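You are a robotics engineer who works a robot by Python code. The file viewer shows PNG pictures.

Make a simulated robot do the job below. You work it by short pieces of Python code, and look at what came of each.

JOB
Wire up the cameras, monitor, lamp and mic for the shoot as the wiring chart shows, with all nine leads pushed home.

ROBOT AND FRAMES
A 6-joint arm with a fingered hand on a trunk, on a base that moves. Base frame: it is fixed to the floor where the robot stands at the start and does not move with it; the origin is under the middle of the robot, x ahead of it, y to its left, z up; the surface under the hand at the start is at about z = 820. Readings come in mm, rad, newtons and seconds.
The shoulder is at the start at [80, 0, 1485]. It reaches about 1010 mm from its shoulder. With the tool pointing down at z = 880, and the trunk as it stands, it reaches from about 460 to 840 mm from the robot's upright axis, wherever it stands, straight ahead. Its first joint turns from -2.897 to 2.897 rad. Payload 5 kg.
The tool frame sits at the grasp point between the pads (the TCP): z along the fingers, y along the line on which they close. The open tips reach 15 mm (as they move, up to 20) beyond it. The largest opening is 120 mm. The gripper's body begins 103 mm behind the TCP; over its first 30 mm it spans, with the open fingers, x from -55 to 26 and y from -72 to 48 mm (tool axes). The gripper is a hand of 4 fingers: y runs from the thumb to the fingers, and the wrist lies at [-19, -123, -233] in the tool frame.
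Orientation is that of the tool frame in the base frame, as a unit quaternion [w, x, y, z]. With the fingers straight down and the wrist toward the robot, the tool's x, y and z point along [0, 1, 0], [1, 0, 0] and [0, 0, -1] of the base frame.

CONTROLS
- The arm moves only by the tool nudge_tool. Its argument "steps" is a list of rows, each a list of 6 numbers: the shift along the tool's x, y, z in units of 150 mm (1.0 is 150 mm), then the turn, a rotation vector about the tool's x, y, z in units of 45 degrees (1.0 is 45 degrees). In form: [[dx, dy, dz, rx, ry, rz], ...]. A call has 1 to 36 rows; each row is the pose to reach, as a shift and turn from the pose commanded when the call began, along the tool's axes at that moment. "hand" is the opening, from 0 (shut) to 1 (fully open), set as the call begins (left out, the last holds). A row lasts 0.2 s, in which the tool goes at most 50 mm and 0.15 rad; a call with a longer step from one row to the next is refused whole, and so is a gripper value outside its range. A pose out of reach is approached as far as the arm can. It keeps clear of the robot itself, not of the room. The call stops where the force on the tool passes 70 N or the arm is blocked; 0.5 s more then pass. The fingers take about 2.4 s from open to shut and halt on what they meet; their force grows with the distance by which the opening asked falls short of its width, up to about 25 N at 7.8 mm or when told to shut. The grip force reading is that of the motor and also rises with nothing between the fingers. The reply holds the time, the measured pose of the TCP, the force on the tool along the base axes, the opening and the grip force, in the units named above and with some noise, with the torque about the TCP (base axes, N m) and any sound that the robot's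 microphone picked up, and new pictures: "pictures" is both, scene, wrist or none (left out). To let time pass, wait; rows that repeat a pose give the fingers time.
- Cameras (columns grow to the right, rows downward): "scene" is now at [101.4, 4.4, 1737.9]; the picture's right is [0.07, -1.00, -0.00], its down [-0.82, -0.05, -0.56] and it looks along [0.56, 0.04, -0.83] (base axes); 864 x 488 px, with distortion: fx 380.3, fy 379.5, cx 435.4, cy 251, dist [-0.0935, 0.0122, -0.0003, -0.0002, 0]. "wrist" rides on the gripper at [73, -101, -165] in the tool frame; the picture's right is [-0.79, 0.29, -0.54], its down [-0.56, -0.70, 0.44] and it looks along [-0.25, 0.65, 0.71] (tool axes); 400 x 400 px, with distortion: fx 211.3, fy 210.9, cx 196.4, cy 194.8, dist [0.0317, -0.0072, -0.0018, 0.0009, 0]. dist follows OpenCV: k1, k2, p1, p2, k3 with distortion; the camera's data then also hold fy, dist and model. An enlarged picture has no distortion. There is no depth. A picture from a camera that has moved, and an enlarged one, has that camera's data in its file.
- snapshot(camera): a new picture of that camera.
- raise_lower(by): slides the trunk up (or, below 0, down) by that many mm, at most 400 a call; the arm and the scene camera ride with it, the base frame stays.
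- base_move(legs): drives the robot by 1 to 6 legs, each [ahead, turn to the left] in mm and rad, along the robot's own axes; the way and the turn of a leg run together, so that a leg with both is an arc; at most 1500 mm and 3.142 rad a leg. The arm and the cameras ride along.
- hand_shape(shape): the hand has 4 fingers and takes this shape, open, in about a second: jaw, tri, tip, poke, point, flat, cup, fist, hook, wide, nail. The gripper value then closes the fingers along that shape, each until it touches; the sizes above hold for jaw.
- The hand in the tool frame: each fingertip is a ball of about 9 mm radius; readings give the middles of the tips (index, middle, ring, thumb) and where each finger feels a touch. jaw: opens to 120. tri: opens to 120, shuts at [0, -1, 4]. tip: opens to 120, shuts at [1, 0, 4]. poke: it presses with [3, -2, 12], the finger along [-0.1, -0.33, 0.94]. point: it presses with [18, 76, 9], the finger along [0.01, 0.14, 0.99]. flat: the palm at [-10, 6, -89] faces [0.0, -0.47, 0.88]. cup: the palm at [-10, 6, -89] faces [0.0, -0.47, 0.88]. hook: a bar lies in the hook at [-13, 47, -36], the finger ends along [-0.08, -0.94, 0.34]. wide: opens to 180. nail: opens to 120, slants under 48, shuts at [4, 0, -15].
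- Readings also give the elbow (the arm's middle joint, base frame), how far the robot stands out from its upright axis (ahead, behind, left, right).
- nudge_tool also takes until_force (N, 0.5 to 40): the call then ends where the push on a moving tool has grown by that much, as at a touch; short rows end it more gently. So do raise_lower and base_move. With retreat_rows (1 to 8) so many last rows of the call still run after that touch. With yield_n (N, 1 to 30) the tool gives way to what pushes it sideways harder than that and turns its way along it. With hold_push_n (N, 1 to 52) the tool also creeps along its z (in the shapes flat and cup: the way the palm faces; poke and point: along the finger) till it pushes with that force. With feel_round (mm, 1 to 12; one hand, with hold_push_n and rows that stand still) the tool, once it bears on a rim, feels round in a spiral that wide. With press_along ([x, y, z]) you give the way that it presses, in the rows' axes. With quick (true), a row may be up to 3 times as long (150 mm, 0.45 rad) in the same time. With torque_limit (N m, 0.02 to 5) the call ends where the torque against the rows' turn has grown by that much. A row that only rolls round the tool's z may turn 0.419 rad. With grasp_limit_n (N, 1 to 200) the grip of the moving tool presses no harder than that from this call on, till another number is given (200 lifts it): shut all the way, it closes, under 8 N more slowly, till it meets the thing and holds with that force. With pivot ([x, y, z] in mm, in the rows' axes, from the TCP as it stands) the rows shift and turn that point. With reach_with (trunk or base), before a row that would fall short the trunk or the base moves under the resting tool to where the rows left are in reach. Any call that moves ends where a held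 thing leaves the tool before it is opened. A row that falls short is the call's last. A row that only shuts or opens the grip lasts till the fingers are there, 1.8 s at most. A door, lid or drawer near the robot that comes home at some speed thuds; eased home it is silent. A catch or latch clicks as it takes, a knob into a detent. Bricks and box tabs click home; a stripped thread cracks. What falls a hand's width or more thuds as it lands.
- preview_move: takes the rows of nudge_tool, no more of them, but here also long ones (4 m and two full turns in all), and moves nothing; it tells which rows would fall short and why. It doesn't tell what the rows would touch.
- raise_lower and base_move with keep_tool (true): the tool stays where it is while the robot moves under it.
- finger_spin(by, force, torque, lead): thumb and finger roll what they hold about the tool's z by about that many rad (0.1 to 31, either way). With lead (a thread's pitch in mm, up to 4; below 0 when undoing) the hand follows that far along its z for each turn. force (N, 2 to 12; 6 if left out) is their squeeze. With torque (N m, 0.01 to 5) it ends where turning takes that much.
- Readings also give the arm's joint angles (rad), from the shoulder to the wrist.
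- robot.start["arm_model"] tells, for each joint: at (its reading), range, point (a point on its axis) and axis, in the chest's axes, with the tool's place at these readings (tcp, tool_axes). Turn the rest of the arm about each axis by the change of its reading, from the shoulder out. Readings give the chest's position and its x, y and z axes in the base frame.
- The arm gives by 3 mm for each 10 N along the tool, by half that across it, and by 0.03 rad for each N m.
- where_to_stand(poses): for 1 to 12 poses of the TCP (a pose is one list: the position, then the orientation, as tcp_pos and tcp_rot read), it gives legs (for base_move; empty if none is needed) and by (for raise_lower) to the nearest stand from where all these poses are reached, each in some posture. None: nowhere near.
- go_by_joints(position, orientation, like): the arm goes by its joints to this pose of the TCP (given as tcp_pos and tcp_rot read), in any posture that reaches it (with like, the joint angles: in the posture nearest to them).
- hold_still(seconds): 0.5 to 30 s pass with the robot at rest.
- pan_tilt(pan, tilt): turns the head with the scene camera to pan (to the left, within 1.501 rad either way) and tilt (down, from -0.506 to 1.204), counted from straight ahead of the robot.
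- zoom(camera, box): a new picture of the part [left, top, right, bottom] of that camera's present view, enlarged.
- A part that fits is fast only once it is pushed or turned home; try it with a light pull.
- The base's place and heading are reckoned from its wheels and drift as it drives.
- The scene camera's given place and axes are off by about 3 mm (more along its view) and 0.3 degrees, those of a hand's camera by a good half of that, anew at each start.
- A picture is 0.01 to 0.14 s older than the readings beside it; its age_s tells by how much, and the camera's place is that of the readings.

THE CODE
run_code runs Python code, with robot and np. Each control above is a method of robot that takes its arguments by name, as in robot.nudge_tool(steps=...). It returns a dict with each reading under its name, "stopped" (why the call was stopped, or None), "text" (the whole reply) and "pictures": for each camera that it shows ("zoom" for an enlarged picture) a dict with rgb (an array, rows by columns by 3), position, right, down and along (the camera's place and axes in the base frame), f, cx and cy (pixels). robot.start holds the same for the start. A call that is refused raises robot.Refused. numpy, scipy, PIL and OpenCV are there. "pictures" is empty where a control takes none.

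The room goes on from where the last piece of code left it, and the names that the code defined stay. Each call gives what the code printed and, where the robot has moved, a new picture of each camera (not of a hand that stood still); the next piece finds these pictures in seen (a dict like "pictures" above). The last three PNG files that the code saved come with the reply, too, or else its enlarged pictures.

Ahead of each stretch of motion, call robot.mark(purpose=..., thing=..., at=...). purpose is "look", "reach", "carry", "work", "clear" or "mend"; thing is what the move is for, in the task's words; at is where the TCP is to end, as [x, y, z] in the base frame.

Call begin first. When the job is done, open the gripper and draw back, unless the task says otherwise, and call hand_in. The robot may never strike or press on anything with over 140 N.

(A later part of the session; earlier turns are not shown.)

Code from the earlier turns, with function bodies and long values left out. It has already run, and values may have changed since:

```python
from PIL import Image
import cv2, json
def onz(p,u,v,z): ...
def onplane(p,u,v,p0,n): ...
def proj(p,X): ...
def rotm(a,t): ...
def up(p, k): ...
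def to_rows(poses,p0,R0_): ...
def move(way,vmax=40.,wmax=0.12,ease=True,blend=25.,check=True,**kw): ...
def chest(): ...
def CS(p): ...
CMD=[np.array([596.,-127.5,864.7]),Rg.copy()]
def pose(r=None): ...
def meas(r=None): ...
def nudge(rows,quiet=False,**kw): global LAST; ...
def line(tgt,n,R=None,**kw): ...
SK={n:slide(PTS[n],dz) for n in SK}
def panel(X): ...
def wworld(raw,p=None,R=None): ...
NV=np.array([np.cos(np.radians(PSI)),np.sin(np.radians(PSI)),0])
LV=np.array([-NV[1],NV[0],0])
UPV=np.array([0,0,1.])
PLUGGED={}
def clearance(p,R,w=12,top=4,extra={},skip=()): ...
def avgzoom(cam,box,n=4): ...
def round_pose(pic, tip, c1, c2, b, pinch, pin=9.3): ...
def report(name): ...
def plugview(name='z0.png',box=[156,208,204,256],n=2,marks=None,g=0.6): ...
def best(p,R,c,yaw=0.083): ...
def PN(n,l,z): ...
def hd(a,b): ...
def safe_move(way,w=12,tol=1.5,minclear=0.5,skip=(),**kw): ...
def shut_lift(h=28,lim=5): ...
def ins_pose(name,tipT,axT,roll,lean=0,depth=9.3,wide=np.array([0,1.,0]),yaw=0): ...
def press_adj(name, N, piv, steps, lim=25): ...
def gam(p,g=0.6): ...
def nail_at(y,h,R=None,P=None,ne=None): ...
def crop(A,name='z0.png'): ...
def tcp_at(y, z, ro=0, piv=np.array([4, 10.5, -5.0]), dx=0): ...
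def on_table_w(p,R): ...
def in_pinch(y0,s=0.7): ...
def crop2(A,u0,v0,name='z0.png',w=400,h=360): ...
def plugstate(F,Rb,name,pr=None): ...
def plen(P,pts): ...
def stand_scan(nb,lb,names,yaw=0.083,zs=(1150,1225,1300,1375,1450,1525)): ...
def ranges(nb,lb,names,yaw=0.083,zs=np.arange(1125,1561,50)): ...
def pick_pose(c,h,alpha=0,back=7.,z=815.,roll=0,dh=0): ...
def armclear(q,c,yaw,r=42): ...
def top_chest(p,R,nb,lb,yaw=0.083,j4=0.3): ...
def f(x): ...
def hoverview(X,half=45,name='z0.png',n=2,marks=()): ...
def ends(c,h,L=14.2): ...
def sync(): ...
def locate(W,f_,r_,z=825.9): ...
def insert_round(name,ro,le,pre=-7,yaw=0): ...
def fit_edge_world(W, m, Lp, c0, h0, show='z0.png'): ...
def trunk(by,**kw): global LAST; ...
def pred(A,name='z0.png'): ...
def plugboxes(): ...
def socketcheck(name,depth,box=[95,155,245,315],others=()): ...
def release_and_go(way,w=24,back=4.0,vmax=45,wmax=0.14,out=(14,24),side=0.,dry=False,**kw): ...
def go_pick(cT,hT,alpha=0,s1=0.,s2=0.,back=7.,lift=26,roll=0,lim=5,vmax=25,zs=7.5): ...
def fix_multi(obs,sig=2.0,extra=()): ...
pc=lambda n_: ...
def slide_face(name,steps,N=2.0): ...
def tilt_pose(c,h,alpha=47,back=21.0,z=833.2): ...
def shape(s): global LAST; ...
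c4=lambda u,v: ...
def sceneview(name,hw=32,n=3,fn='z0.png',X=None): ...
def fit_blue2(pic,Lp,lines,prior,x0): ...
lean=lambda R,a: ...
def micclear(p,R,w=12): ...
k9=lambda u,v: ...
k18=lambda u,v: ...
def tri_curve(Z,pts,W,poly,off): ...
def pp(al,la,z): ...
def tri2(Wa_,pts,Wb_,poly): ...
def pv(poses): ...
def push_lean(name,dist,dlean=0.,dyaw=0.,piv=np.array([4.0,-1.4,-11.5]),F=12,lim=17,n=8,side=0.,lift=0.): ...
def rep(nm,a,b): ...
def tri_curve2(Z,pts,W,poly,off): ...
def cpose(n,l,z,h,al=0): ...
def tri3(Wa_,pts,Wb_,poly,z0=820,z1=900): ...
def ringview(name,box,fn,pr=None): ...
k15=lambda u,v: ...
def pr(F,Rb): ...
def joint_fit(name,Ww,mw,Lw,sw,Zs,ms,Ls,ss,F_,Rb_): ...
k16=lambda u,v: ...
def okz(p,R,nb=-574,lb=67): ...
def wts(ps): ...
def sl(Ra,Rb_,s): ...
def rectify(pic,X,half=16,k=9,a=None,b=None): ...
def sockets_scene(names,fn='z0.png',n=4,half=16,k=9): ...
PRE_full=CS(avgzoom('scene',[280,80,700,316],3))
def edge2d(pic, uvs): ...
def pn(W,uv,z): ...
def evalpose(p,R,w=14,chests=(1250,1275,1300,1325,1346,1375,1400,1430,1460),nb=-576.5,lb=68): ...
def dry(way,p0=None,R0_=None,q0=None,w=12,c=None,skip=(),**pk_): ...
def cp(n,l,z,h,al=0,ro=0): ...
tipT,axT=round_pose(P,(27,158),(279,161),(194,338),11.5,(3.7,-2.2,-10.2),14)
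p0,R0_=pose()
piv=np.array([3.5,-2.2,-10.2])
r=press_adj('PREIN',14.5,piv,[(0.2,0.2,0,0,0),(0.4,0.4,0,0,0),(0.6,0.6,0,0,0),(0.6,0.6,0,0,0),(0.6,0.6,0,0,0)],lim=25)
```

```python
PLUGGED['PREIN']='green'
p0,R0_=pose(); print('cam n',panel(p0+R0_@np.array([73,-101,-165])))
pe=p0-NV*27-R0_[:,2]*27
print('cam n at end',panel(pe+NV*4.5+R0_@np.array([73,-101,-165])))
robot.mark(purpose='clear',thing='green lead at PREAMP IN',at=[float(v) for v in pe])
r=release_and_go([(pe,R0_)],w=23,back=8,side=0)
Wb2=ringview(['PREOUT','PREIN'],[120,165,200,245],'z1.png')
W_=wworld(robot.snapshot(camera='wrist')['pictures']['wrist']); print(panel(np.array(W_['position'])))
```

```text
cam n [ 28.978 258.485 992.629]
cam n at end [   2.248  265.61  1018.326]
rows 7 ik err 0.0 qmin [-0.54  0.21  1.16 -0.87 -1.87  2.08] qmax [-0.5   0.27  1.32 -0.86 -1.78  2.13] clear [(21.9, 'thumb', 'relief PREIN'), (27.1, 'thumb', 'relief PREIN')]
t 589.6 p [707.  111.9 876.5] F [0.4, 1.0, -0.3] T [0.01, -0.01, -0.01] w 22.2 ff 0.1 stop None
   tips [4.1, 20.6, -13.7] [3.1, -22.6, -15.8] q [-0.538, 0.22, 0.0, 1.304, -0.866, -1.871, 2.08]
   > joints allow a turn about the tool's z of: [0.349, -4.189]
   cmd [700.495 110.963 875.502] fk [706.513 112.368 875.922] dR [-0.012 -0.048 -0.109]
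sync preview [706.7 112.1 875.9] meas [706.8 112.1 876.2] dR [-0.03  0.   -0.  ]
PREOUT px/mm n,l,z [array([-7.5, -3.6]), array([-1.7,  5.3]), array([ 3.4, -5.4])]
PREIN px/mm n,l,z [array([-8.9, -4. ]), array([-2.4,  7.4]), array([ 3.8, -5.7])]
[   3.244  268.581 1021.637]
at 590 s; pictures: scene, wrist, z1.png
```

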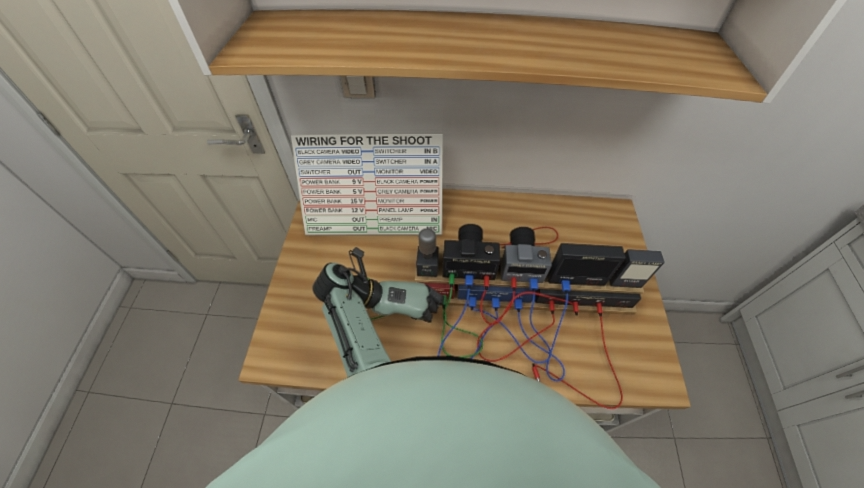

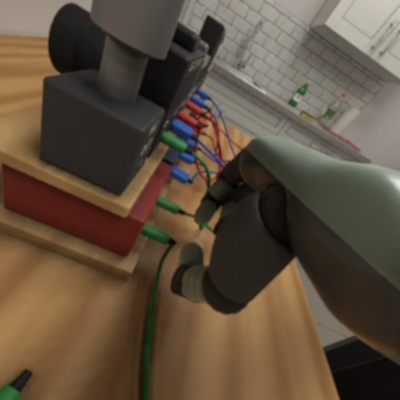

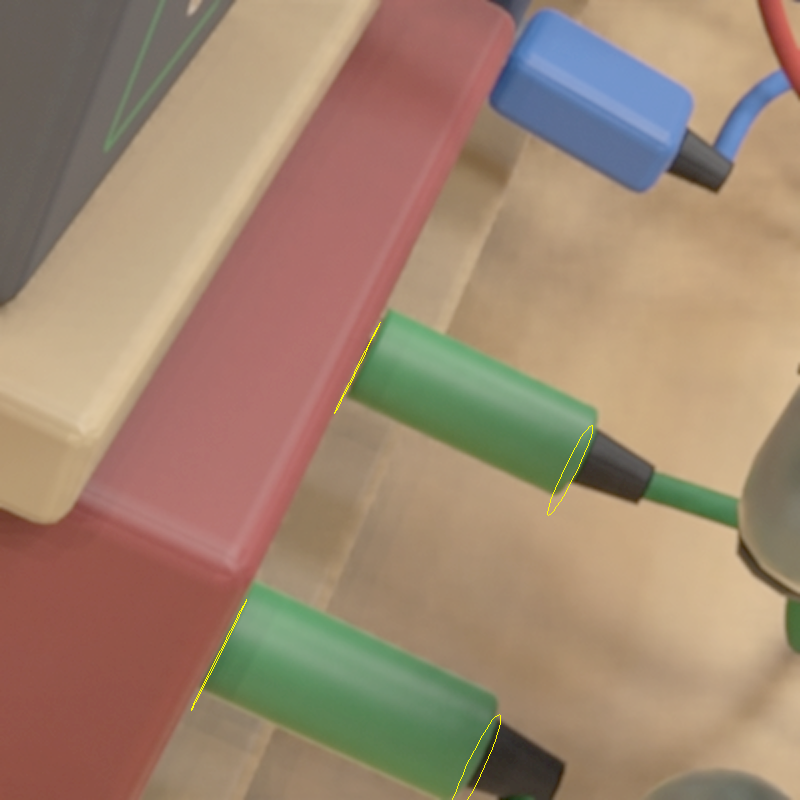

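```python
Wq=wworld(up(avgzoom('wrist',[135,190,195,250],6),2)); img=gam(Wq,0.5).copy(); Image.fromarray(img).save('z0.png')
def axial_profile(W,name,off,ns,rads,fn=None):
    # sample along the plug's axis (n), across the view
    o=np.array(W['position']); c=SK[name]+off; d=c-o; a=np.cross(NV,d); a/=np.linalg.norm(a)
    N,Rr=np.meshgrid(ns,rads); X=c+N.reshape(-1,1)*NV+Rr.reshape(-1,1)*a
    uv=proj(W,X).astype(np.float32).reshape(N.shape+(2,))
    return cv2.remap(W['rgb'],uv[...,0],uv[...,1],cv2.INTER_CUBIC)
ns=np.arange(5,-42,-0.05); rads=np.arange(-9,9,0.05)
off=-LV*1.3+UPV*1.3
ims=[axial_profile(Wq,nm,off,ns,rads) for nm in ('PREOUT','PREIN')]
im=(255*(np.vstack(ims)/255.)**0.5).astype(np.uint8).copy()
for n_ in (0,-28,-37): cv2.line(im,(int((5-n_)/0.05),0),(int((5-n_)/0.05),720),(255,255,0),1)
Image.fromarray(im).save('z1.png')
```

```text
at 590 s; pictures: z0.png, z1.png
```

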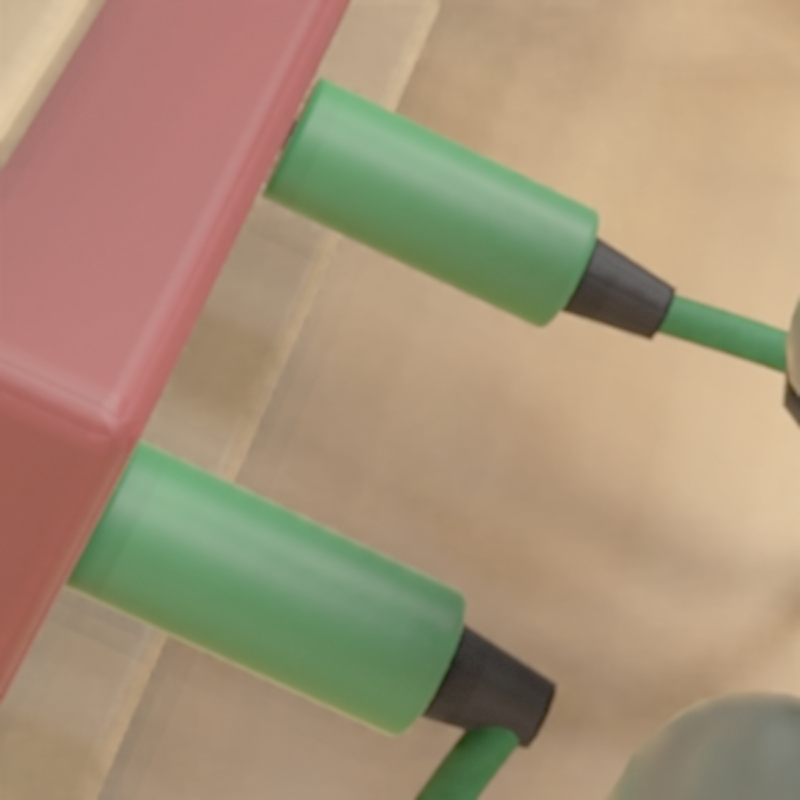

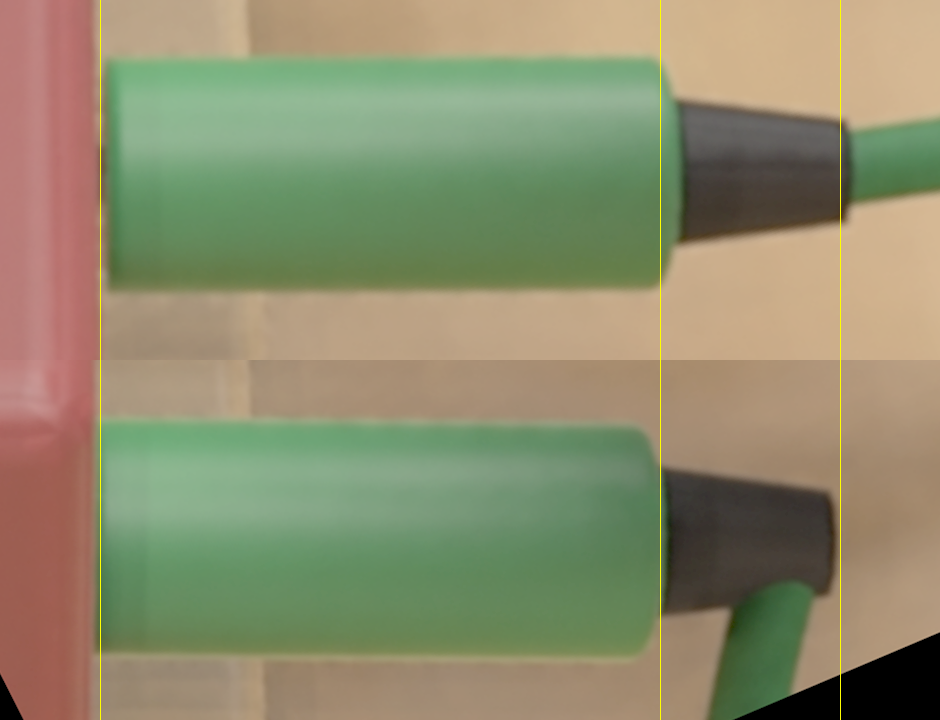

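```python
def seat_scene(names,fn='z0.png',n=4,k=10):
    s=robot.snapshot(camera='scene')['pictures']['scene']; tiles=[]; out={}
    for nm in names:
        u,v=proj(CS(s),SK[nm]); hw=36
        Z=CS(avgzoom('scene',[u-hw,v-hw*9/16,u+hw,v+hw*9/16],n)); out[nm]=Z
        im=rectify(Z,SK[nm],18,k); im=(255*(im/255.)**0.55).astype(np.uint8).copy()
        cv2.putText(im,nm,(5,350),cv2.FONT_HERSHEY_SIMPLEX,0.7,(255,255,0),1); tiles.append(im)
    while len(tiles)%4: tiles.append(np.zeros_like(tiles[0]))
    Image.fromarray(np.vstack([np.hstack(tiles[i:i+4]) for i in range(0,len(tiles),4)])).save(fn); return out
SE1=seat_scene(['PREIN','PREOUT','BCMIC','BCPOW','GCPOW','V5','V9','V12'],'z0.png')
SE2=seat_scene(['SWA','SWB','SWOUT','BCVID','GCVID','MONVID'],'z1.png')
```

```text
at 590 s; pictures: z0.png, z1.png
```

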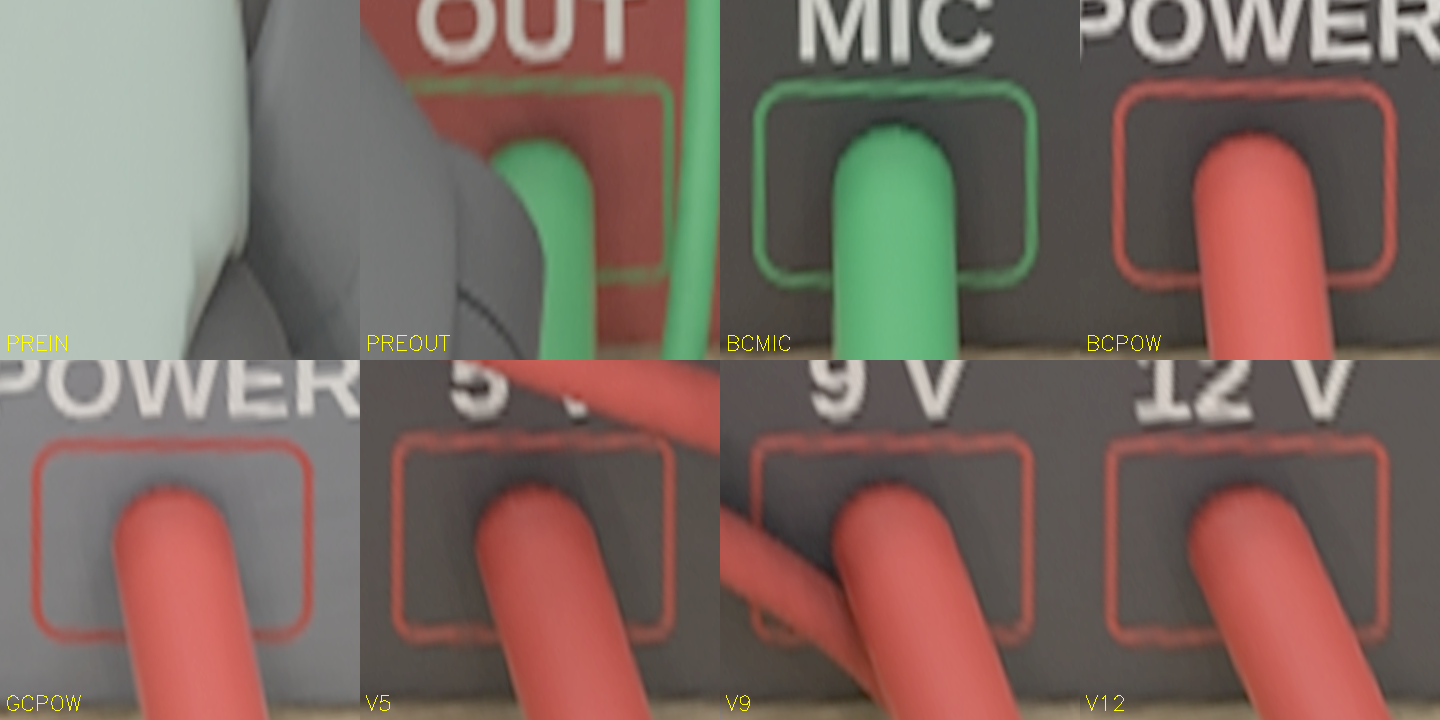

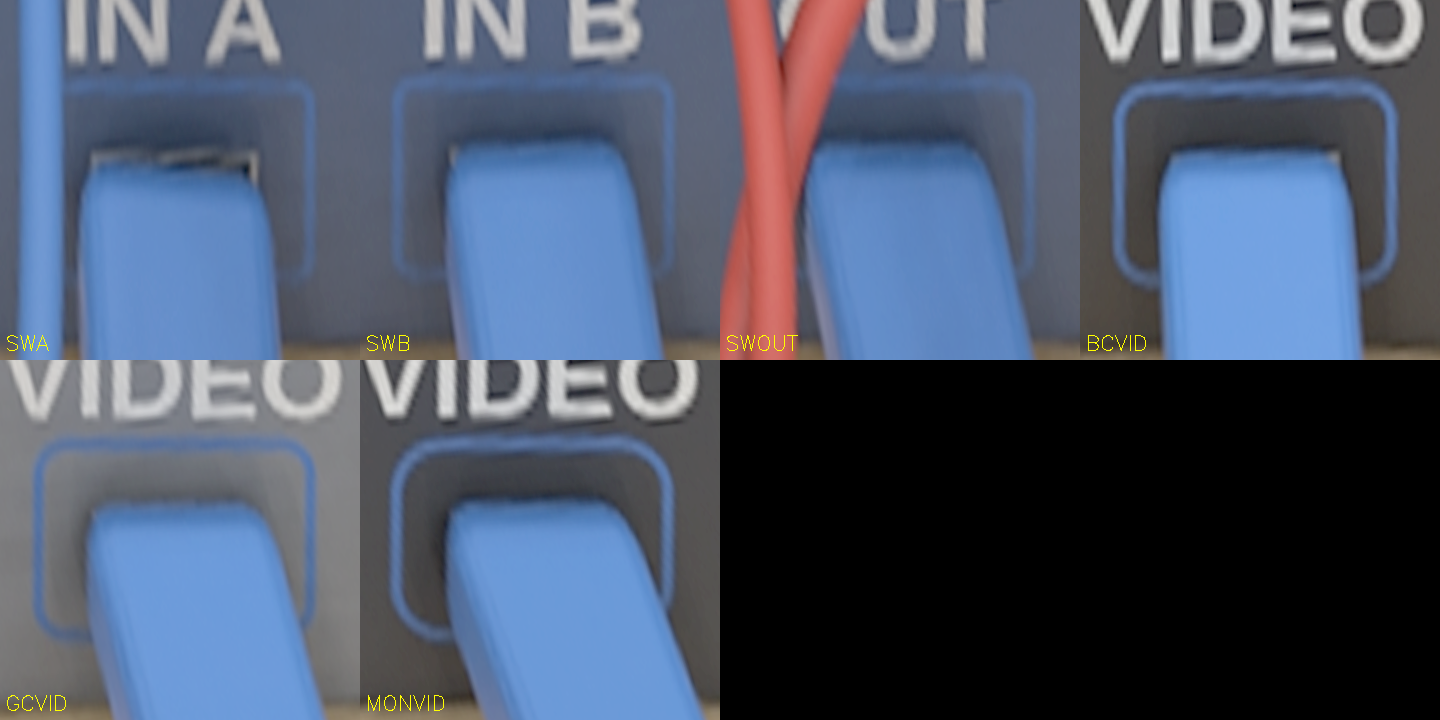

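```python
Zc=CS(avgzoom('scene',[410,265,570,355],4)); Image.fromarray(cv2.resize(gam(Zc,0.65),None,fx=1.6,fy=1.6,interpolation=cv2.INTER_CUBIC)).save('z0.png')
Wc=wworld(up(avgzoom('wrist',[145,85,295,235],4),2)); Image.fromarray(gam(Wc,0.55)).save('z1.png')
Wd=wworld(up(avgzoom('wrist',[0,340,60,400],4),2)); Image.fromarray(gam(Wd,0.55)).save('z2.png')
```

```text
at 590 s; pictures: z0.png, z1.png, z2.png
```

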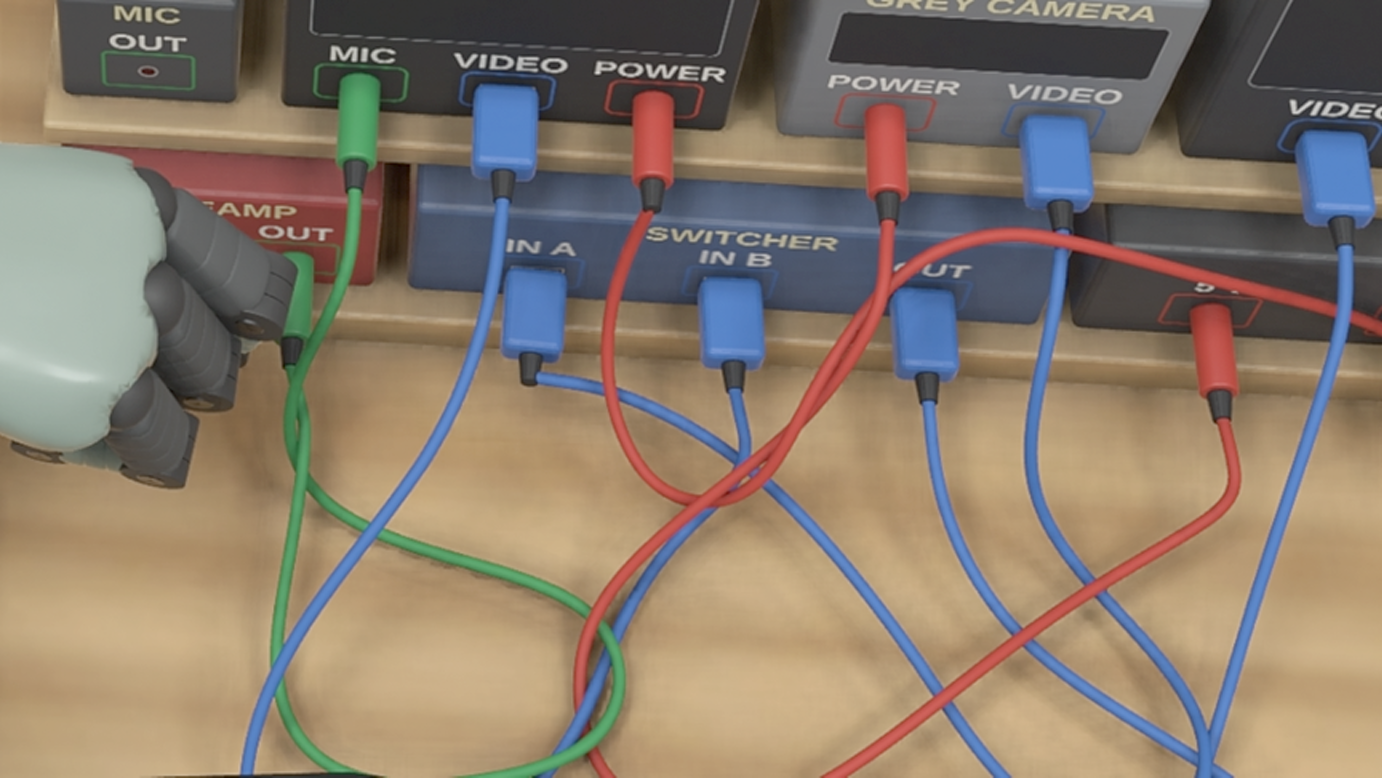

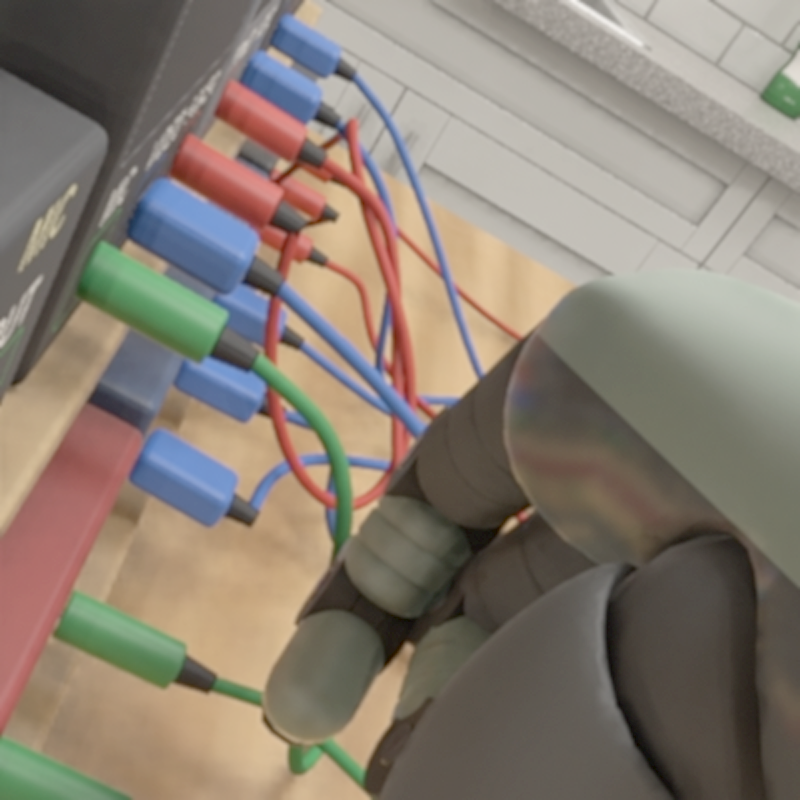

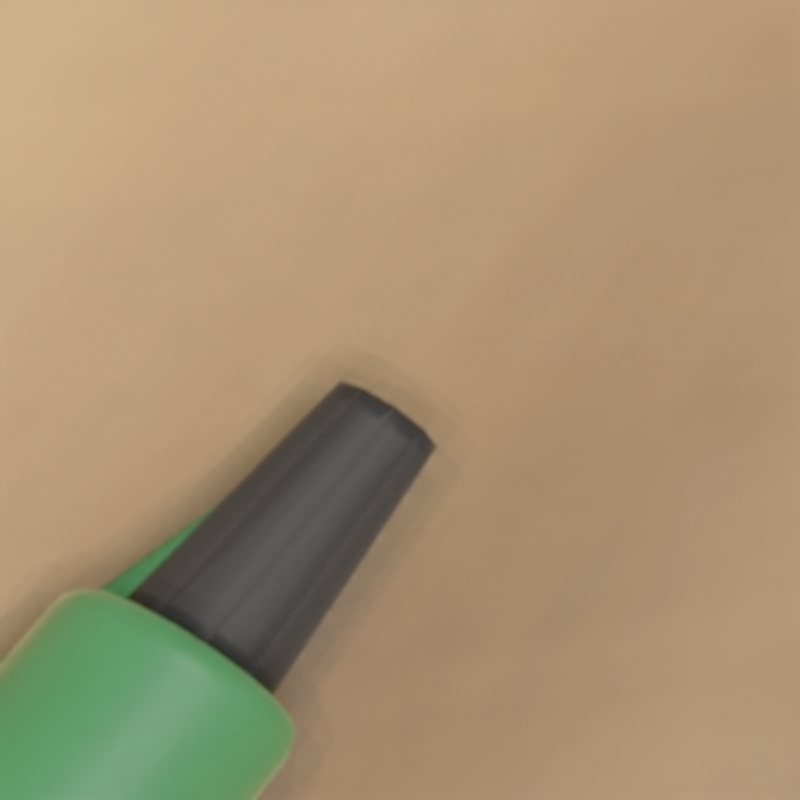

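```python
e_=onz(Wd,385,415,825.5); r_=onz(Wd,190,655,825.5); hS=hd(r_,e_); d=np.array([np.cos(np.radians(hS)),np.sin(np.radians(hS)),0]); cS=e_+d*23; print(panel(cS),hS)
pk,Rk=pick_pose(cS,hS,0,7.5)
p0,R0_=pose()
way=[(p0-NV*12+UPV*35+LV*25,sl(R0_,Rk,0.1)),(PN(-30,240,925),sl(R0_,Rk,0.65)),(pk+UPV*56,Rk)]
q=dry(way,w=23,skip=['table'])
robot.mark(purpose='reach',thing='green lead, second plug',at=[float(v) for v in pk])
r=safe_move(way,w=23,vmax=32,skip=['table']); sync()
Wh=hoverview(cS,half=70,name='z0.png',marks=ends(cS,hS))
```

```text
[ 27.423 257.201 825.5  ] 84.17316002108271
14 rows; err 0.0 q [-0.65  0.09  1.39 -0.89 -1.89  0.68] [-0.43  0.19  1.69 -0.39 -1.15  2.  ] (36.2, 'curled', 'micbase') (127, 'michead')
ik err 0.0 q end [-0.43  0.14  1.53 -0.39 -1.15  0.68] clear (36.2, 'curled', 'micbase')
t 592.7 p [769.4 238.3 870.8] F [0.5, -0.2, 0.3] T [0.04, 0.0, 0.01] w 22.6 ff 0.1 stop None
   tips [4.1, 20.6, -13.7] [3.1, -22.6, -15.8] q [-0.429, 0.14, 0.0, 1.531, -0.391, -1.15, 0.682]
   > joints allow a turn about the tool's z of: [1.745, -2.443]
   cmd [769.646 238.309 871.   ] fk [770.019 238.513 870.614] dR [-0.    -0.    -0.088]
sync preview [769.7 238.3 871.1] meas [769.7 238.4 870.7] dR [ 0.   -0.02 -0.05]
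mark [295.1 340.6]
mark [336.7 365.4]
mark [458.8 438.2]
mark [496.  460.4]
at 593 s; pictures: scene, wrist, z0.png
```

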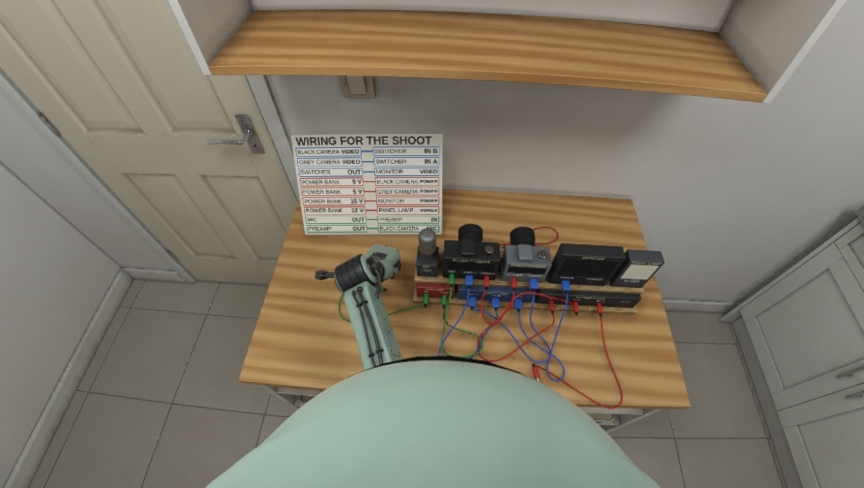

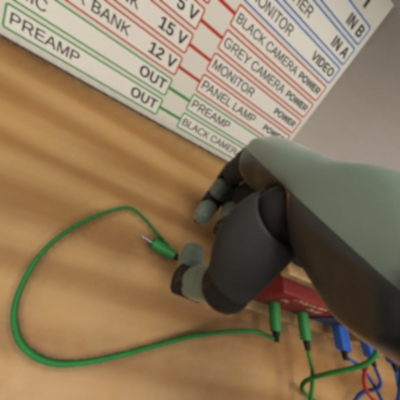

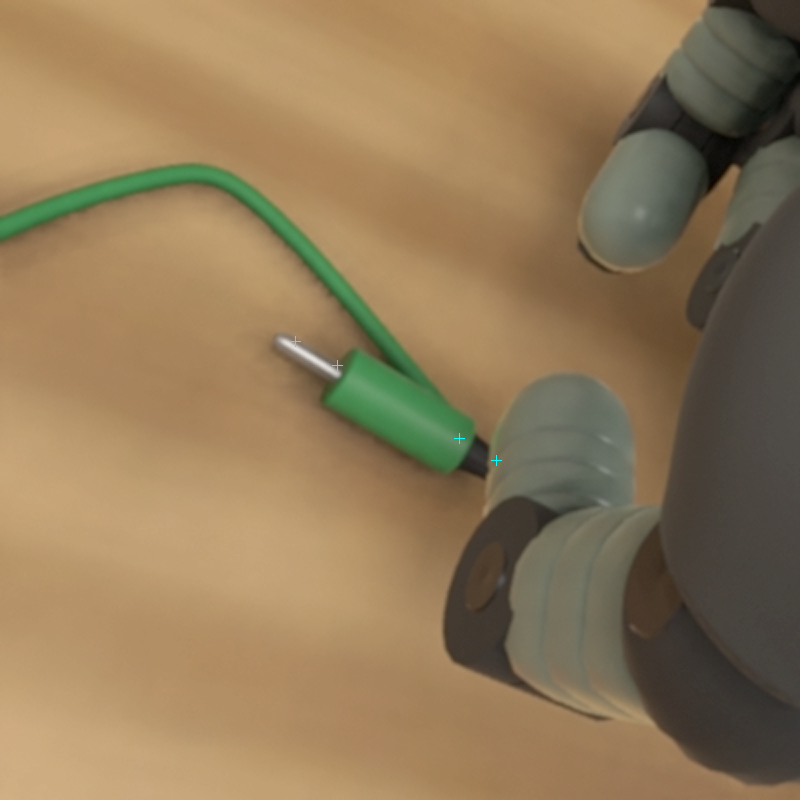

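```python
cS,hS=locate(Wh,(338,378),(459,447),825.5)
d=np.array([np.cos(np.radians(hS)),np.sin(np.radians(hS)),0]); JS=cS-d*22
pk,Rk=pick_pose(cS,hS,0,-2.0)
for uv in [(430,392),(385,345),(320,268),(250,200),(200,172)]: print((Rk.T@(onz(Wh,*uv,822)-pk)).round(1))
pk=pk+UPV*4.8
def about(p,R,c,deg): M=rotm(UPV,np.radians(deg)); return c+M@(p-c),M@R
pe,Re=about(pk,Rk,JS,75); print(panel(pe),clearance(pe,Re,12,3,skip=['table']),best(pe,Re,chest()[0]))
robot.mark(purpose='mend',thing='green lead, second plug, to unfold its cord',at=[float(v) for v in pe])
r=move([(pk+UPV*16,Rk),(pk,Rk)],vmax=20,blend=6.,quiet=True); print(r['contact_force'],r.get('touch'),meas()[0][2])
r=nudge([[0,0,0,0,0,0]],hand=0,grasp_limit_n=3,quiet=True); print(r['width'],r['finger_force'],r.get('touch'),r['contact_force'])
p0,R0_=pose(); ss=np.cumsum([0.5,0.9,1,1,1,1,1,1,1,0.9,0.5]); ss=ss/ss[-1]
r=nudge(to_rows([about(p0+UPV*0.7,R0_,JS,75*s_) for s_ in ss],p0,R0_)); sync()
Wh=hoverview(JS,half=70,name='z0.png')
```

```text
[767.9 248.6 825.5] [ 25.5 256.5 825.5] hd 85.2 len 27.8
[-3.6  7.7 -7. ]
[ 8.9 11.6 -7. ]
[27.7 18.8 -7. ]
[46.3 23.8 -7. ]
[57.4 23.4 -7. ]
[  3.649 244.274 819.8  ] [(-3.5, 'flange', 'michead'), (1.2, 'flange', 'micbase'), (19.2, 'palm', 'micbase')] (array([-0.123,  0.236,  0.   ,  1.252,  0.587, -1.181, -1.162]), np.float64(2.579132047216455e-13))
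[0.1, 0.5, -0.8] None 819.2293928144668
3.7 2.8 [[-0.6, 3.3, -6.5], None, None, [-2.0, -9.2, -6.6]] [0.6, 0.3, 0.7]
t 598.1 p [748.3 234.3 820.8] F [-0.2, 0.0, 1.0] T [-0.02, 0.02, 0.02] w 3.8 ff 3.2 stop None
   tips [5.8, 9.3, -14.0] [1.5, -15.6, -15.9] q [-0.117, 0.236, 0.0, 1.253, 0.593, -1.182, -1.166]
   > touch: [[-0.4, 3.1, -7.3], -, -, [-2.4, -9.0, -5.6]]
   > joints allow a turn about the tool's z of: [2.967, -1.047]
   cmd [747.191 234.551 820.5  ] fk [746.709 234.83  820.029] dR [ 0.339 -0.059 -0.109]
sync preview [747.  234.8 820. ] meas [747.5 234.6 820.4] dR [ 0.07 -0.03 -0.1 ]
at 598 s; pictures: scene, wrist, z0.png
```

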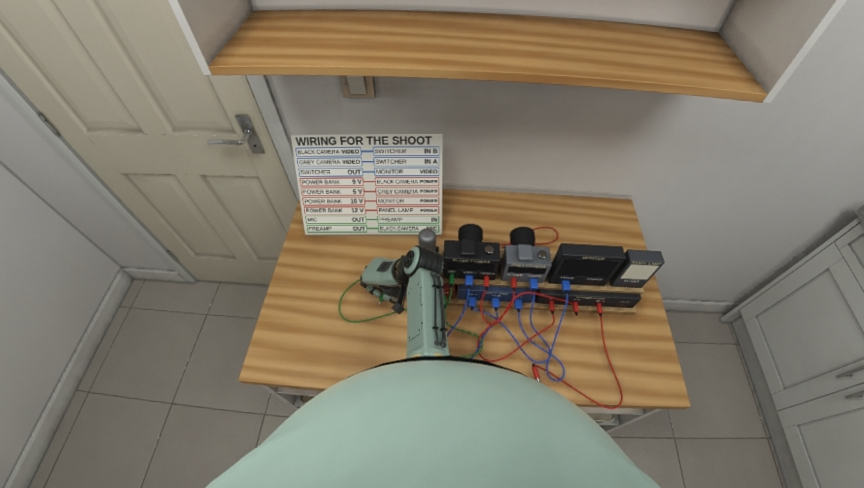

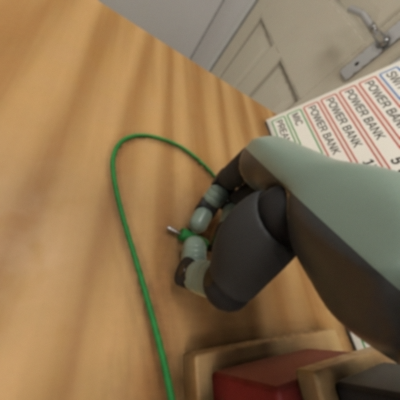

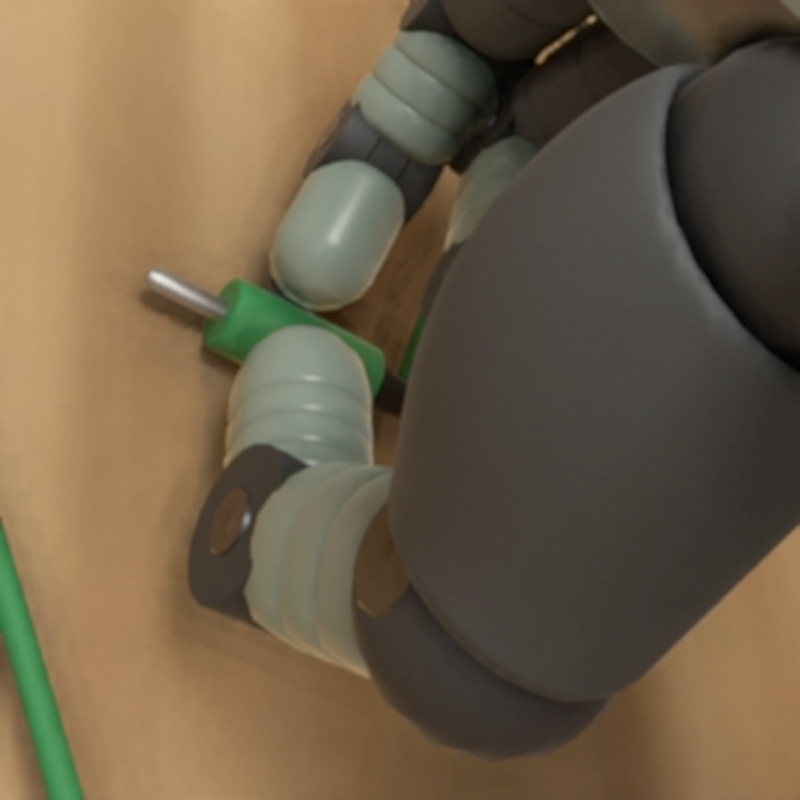

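```python
Zm=CS(avgzoom('scene',[385,220,475,270.6],3)); img=cv2.resize(gam(Zm,0.6),None,fx=1.5,fy=1.5,interpolation=cv2.INTER_CUBIC); Image.fromarray(img).save('z0.png')
Image.fromarray(cv2.resize(gam(PRE_full,0.7)[190:330,250:360],None,fx=5,fy=5,interpolation=cv2.INTER_CUBIC)).save('z1.png')
p,R=pose(); print('wrist',panel(p+R@np.array([-19,-123,-233])),'flange',panel(p+R@np.array([-19,-75,-169])))
print('mic top: then',panel(onplane(PRE_full,*k18(541,382),PN(55,0,0),NV)).round(1))
for uv_ in [(PN(50,123,1066))]: print((proj(Zm,uv_)+0.5)*1.5)
for sh in [(0,0),(-8,25),(0,30),(-15,20)]:
    q_=p+NV*sh[0]+LV*sh[1]; print(sh,clearance(q_,R,12,2,skip=['table']),clearance(q_-R[:,0]*9.5-UPV*5,R,23,2,skip=['table']))
```

```text
wrist [ -30.797  123.55  1052.544] flange [-10.618 167.471 988.797]
mic top: then [  55.   123.5 1067.3]
[607.725 174.574]
(0, 0) [(-3.2, 'flange', 'michead'), (1.0, 'flange', 'micbase')] [(-11.8, 'flange', 'michead'), (-9.7, 'flange', 'micbase')]
(-8, 25) [(5.0, 'flange', 'michead'), (20.4, 'flange', 'micbase')] [(-3.8, 'flange', 'michead'), (10.3, 'flange', 'micbase')]
(0, 30) [(-2.4, 'flange', 'michead'), (19.0, 'flange', 'micbase')] [(-11.5, 'flange', 'michead'), (9.6, 'flange', 'micbase')]
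(-15, 20) [(11.8, 'flange', 'michead'), (22.3, 'flange', 'micbase')] [(3.2, 'flange', 'michead'), (11.9, 'flange', 'micbase')]
at 598 s; pictures: z0.png, z1.png
```

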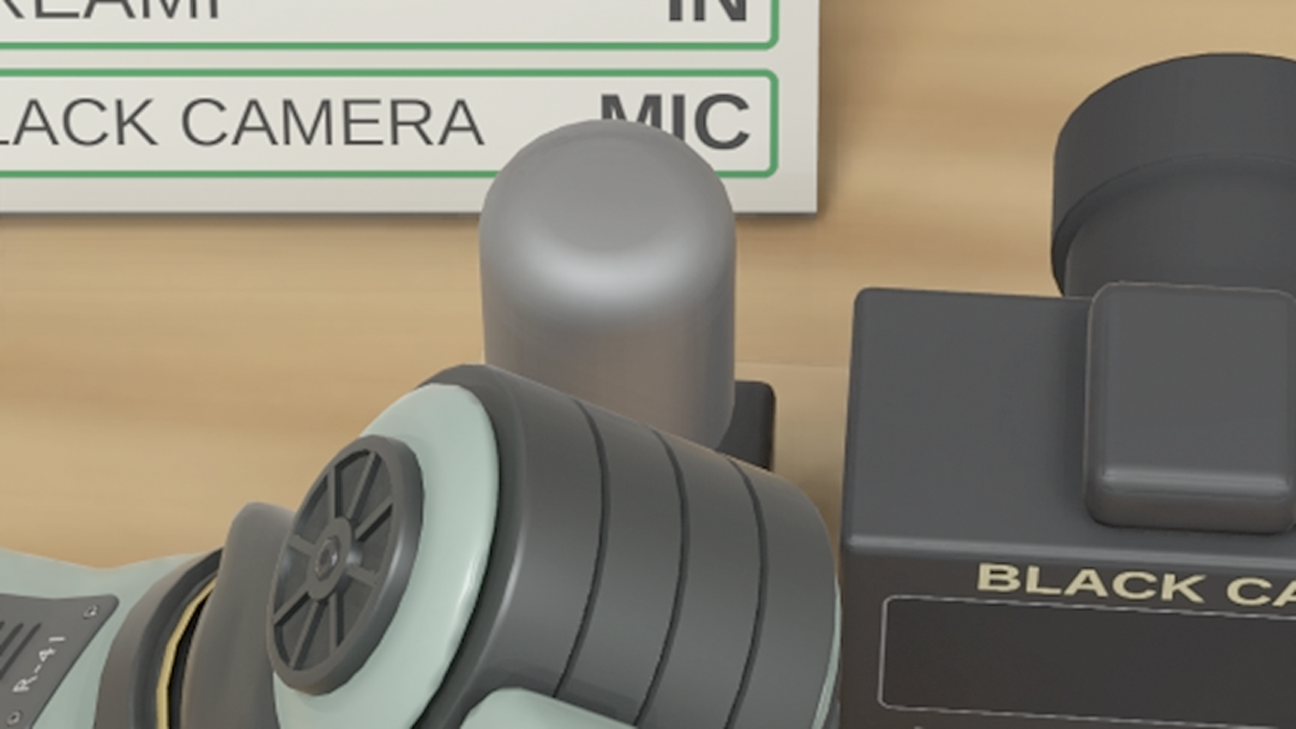

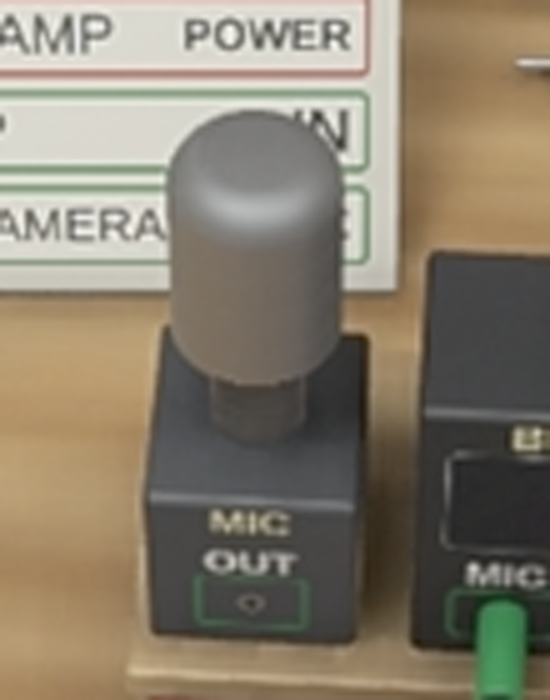

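```python
p,R=pose(); W_=wworld(robot.snapshot(camera='wrist')['pictures']['wrist'])
print([(R.T@(onz(W_,*uv,822)-p)).round() for uv in [(213,174),(185,150),(140,136)]],(R.T@(onz(Wh,412,345,823)-p)).round(), [pn(W_,uv,822) for uv in [(140,280),(158,340)]])
r=line(p-NV*17+LV*3-UPV*0.5,3,quiet=True); print(r['touch'])
p0,R0_=pose()
r=nudge(to_rows([(p0,R0_),(p0,R0_),(p0-R0_[:,0]*4,R0_),(p0-R0_[:,0]*9,R0_)],p0,R0_),hand=21/120,quiet=True); print(r['width'],r.get('touch'))
Wh=hoverview(CMD[0],half=45,name='z0.png')
```

```text
[array([ 4., 95., -1.]), array([50., 99., -1.]), array([99., 72., -1.])] [-21.  12.  -3.] [array([-46.8, 206.7, 822. ]), array([-31.3, 167.8, 822. ])]
[[-0.2, 3.3, -6.6], None, None, [0.0, -9.6, -5.8]]
21.0 None
at 601 s; pictures: scene, wrist, z0.png
```

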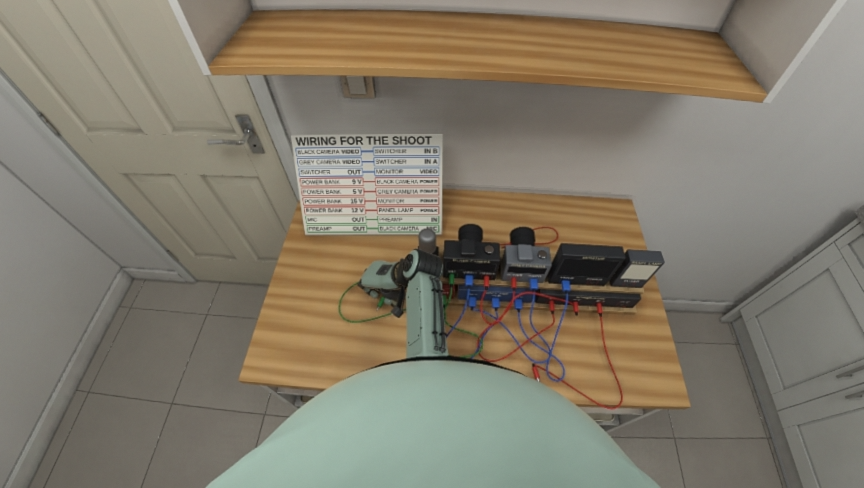

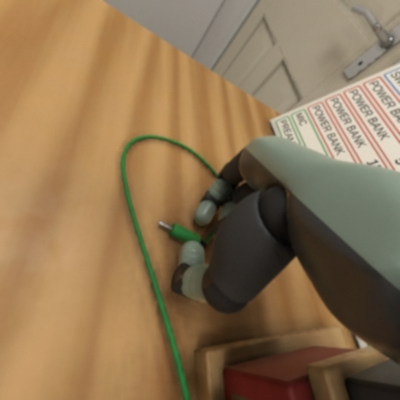

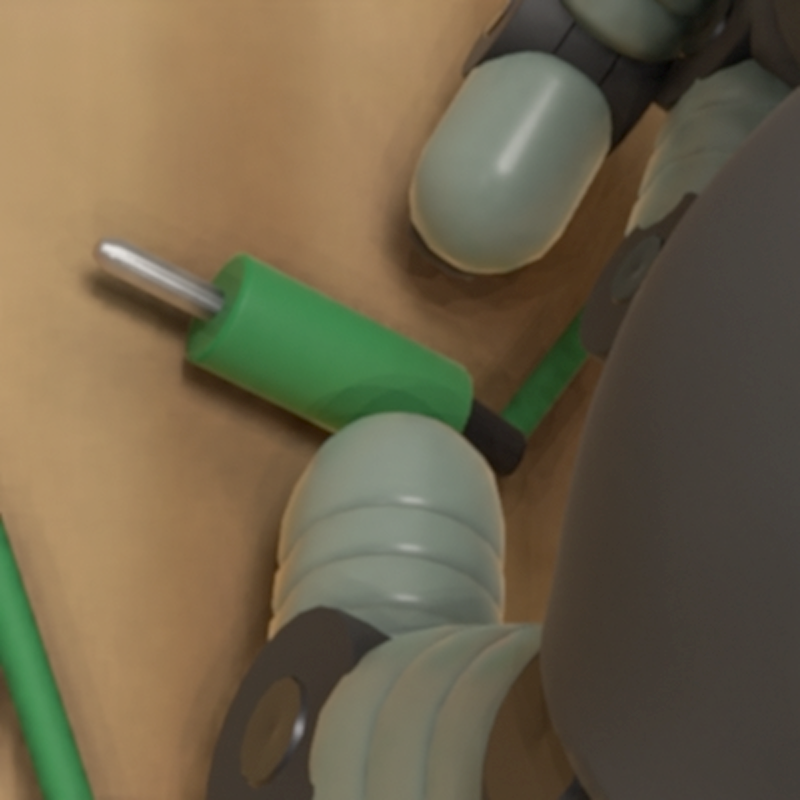

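```python
cS,hS=locate(Wh,(216,308),(445,418),825.5)
pk,Rk=pick_pose(cS,hS,0,6.3); print((CMD[1].T@(pk-CMD[0])).round(1),clearance(pk,Rk,21,2,skip=['table']))
assert clearance(pk,Rk,21,1,skip=['table'])[0][0]>2
robot.mark(purpose='reach',thing='green lead, second plug',at=[float(v) for v in pk])
p0,R0_=pose()
r=nudge(to_rows([(pk+UPV*3.5,Rk)]+[(pk+UPV*(2.0-1.4*k),Rk) for k in range(5)],p0,R0_),until_force=3,quiet=True); CMD[1]=Rk; CMD[0][:2]=pk[:2]
print('down z',CMD[0][2].round(1),r['contact_force'],r.get('touch'),(r['stopped'] or '')[:20])
r=shut_lift(24)
P=plugview()
```

```text
[726.8 233.1 825.5] [-16.8 244.6 825.5] hd 167.3 len 28.4
[ 1.3 -1.9  4.7] [(-8.0, 'flange', 'michead'), (-1.3, 'flange', 'micbase')]
Traceback (most recent call last):
  File "code391", line 3, in <module>
    assert clearance(pk,Rk,21,1,skip=['table'])[0][0]>2
           ^^^^^^^^^^^^^^^^^^^^^^^^^^^^^^^^^^^^^^^^^^^^
AssertionError
at 601 s; pictures: none, as the robot has not moved
```

```python
pk,Rk=pick_pose(cS,hS,0,6.3,dh=-9); print((CMD[1].T@(pk-CMD[0])).round(1),clearance(pk,Rk,21,2,skip=['table']))
assert clearance(pk,Rk,21,1,skip=['table'])[0][0]>2
robot.mark(purpose='reach',thing='green lead, second plug',at=[float(v) for v in pk])
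p0,R0_=pose()
r=nudge(to_rows([(pk+UPV*3.5,Rk)]+[(pk+UPV*(2.0-1.4*k),Rk) for k in range(5)],p0,R0_),until_force=3,quiet=True); CMD[1]=Rk; CMD[0][:2]=pk[:2]
print('down z',CMD[0][2].round(1),r['contact_force'],r.get('touch'),(r['stopped'] or '')[:20])
r=shut_lift(24)
P=plugview()
```

```text
[ 1.1 -2.4  4.7] [(9.5, 'flange', 'micbase'), (10.3, 'flange', 'michead')]
down z 814.5 [0.0, 0.2, 2.0] [[9.4, 14.8, -5.2], None, None, None] stopped in row 6: th
shut: w 6.2 ff 5.7 touch [[4.9, 4.6, -10.9], None, None, [4.1, -7.9, -13.9]] z 814.9
lift: w 5.3 ff 5.2 touch [[4.1, 3.1, -11.4], None, None, [3.5, -7.7, -13.5]] tips [5.0, 9.7, -14.3] [3.4, -15.1, -16.7] stop None
at 606 s; pictures: scene, wrist, z0.png
```

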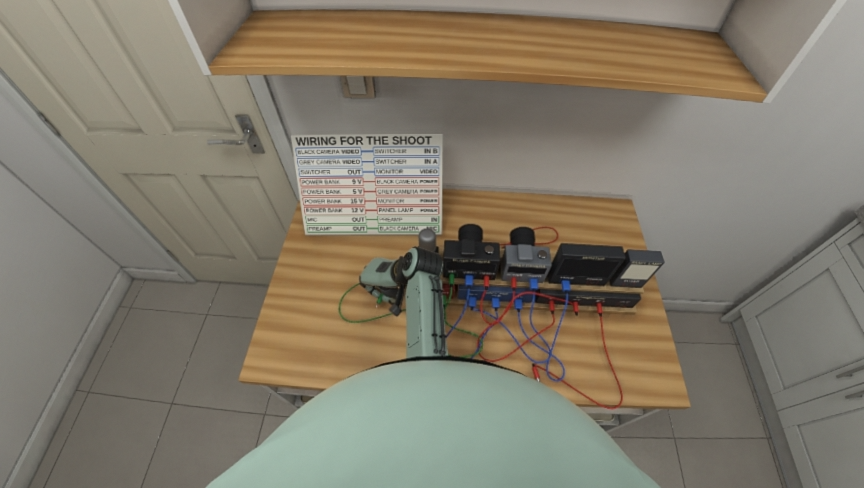

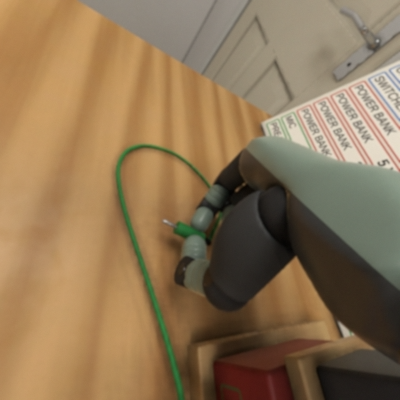

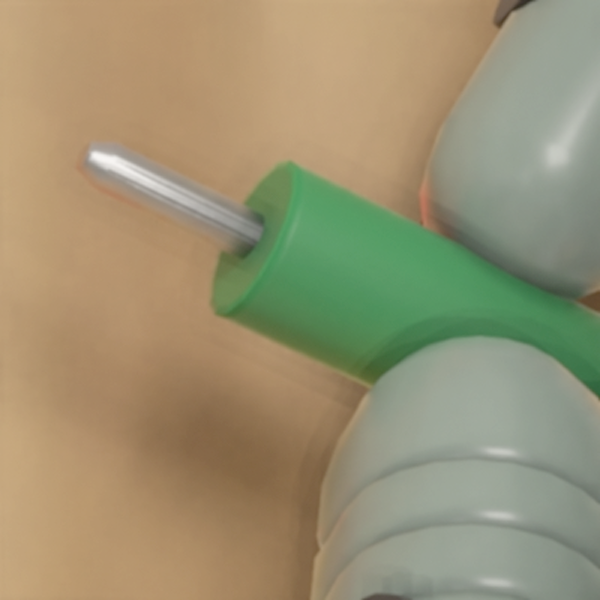

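```python
tipT,axT=round_pose(P,(88,156),(291,161),(219,316),23,(3.8,-2.2,-12.2),14)
for ro in (3,0,-5,-10):
  for le in (0,4,8):
    p_,R_=ins_pose('MICOUT',tipT,axT,ro,le,depth=15); q,e=best(p_,R_,chest()[0]); q2,e2=best(p_-NV*30,R_,chest()[0]); print(ro,le,round(e,1),round(e2,1),q[5].round(2),q2[5].round(2),clearance(p_,R_,12,3))
```

```text
face [ 23.328  -4.792 -10.957] tip [ 37.231  -6.289 -10.274] yaw -6.1 pitch 2.8 dia 12.02 grip behind face 19.7 miss 0.6 tip px [ 81.095 155.576]
3 0 0.0 0.0 -1.91 -1.95 [(1.6, 'thumb', 'michead'), (2.9, 'palm', 'michead'), (8.6, 'thumb', 'micbase')]
3 4 0.0 0.0 -1.87 -1.9 [(6.7, 'thumb', 'michead'), (9.1, 'index', 'shelf'), (9.1, 'thumb', 'micbase')]
3 8 0.0 0.0 -1.82 -1.85 [(6.8, 'index', 'shelf'), (8.0, 'thumb', 'shelf'), (9.6, 'thumb', 'micbase')]
0 0 0.0 0.0 -1.92 -1.96 [(2.9, 'palm', 'michead'), (3.6, 'thumb', 'michead'), (8.7, 'thumb', 'micbase')]
0 4 0.0 0.0 -1.87 -1.91 [(8.2, 'thumb', 'michead'), (9.1, 'thumb', 'micbase'), (9.6, 'thumb', 'shelf')]
0 8 0.0 0.0 -1.82 -1.86 [(7.4, 'thumb', 'shelf'), (7.5, 'index', 'shelf'), (9.5, 'thumb', 'micbase')]
-5 0 0.0 0.0 -1.92 -1.96 [(3.9, 'palm', 'michead'), (7.8, 'thumb', 'michead'), (8.8, 'thumb', 'micbase')]
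-5 4 0.0 0.0 -1.88 -1.92 [(8.6, 'thumb', 'shelf'), (9.1, 'thumb', 'micbase'), (10.3, 'index', 'micbase')]
-5 8 0.0 0.0 -1.84 -1.88 [(6.4, 'thumb', 'shelf'), (8.5, 'index', 'shelf'), (9.2, 'thumb', 'micbase')]
-10 0 0.0 0.0 -1.93 -1.97 [(5.7, 'palm', 'michead'), (8.9, 'thumb', 'micbase'), (9.8, 'thumb', 'shelf')]
-10 4 0.0 0.0 -1.89 -1.94 [(7.6, 'thumb', 'shelf'), (9.0, 'thumb', 'micbase'), (10.4, 'index', 'micbase')]
-10 8 0.0 0.0 -1.86 -1.9 [(5.3, 'thumb', 'shelf'), (9.0, 'thumb', 'micbase'), (9.5, 'index', 'shelf')]
at 606 s; pictures: none, as the robot has not moved
```

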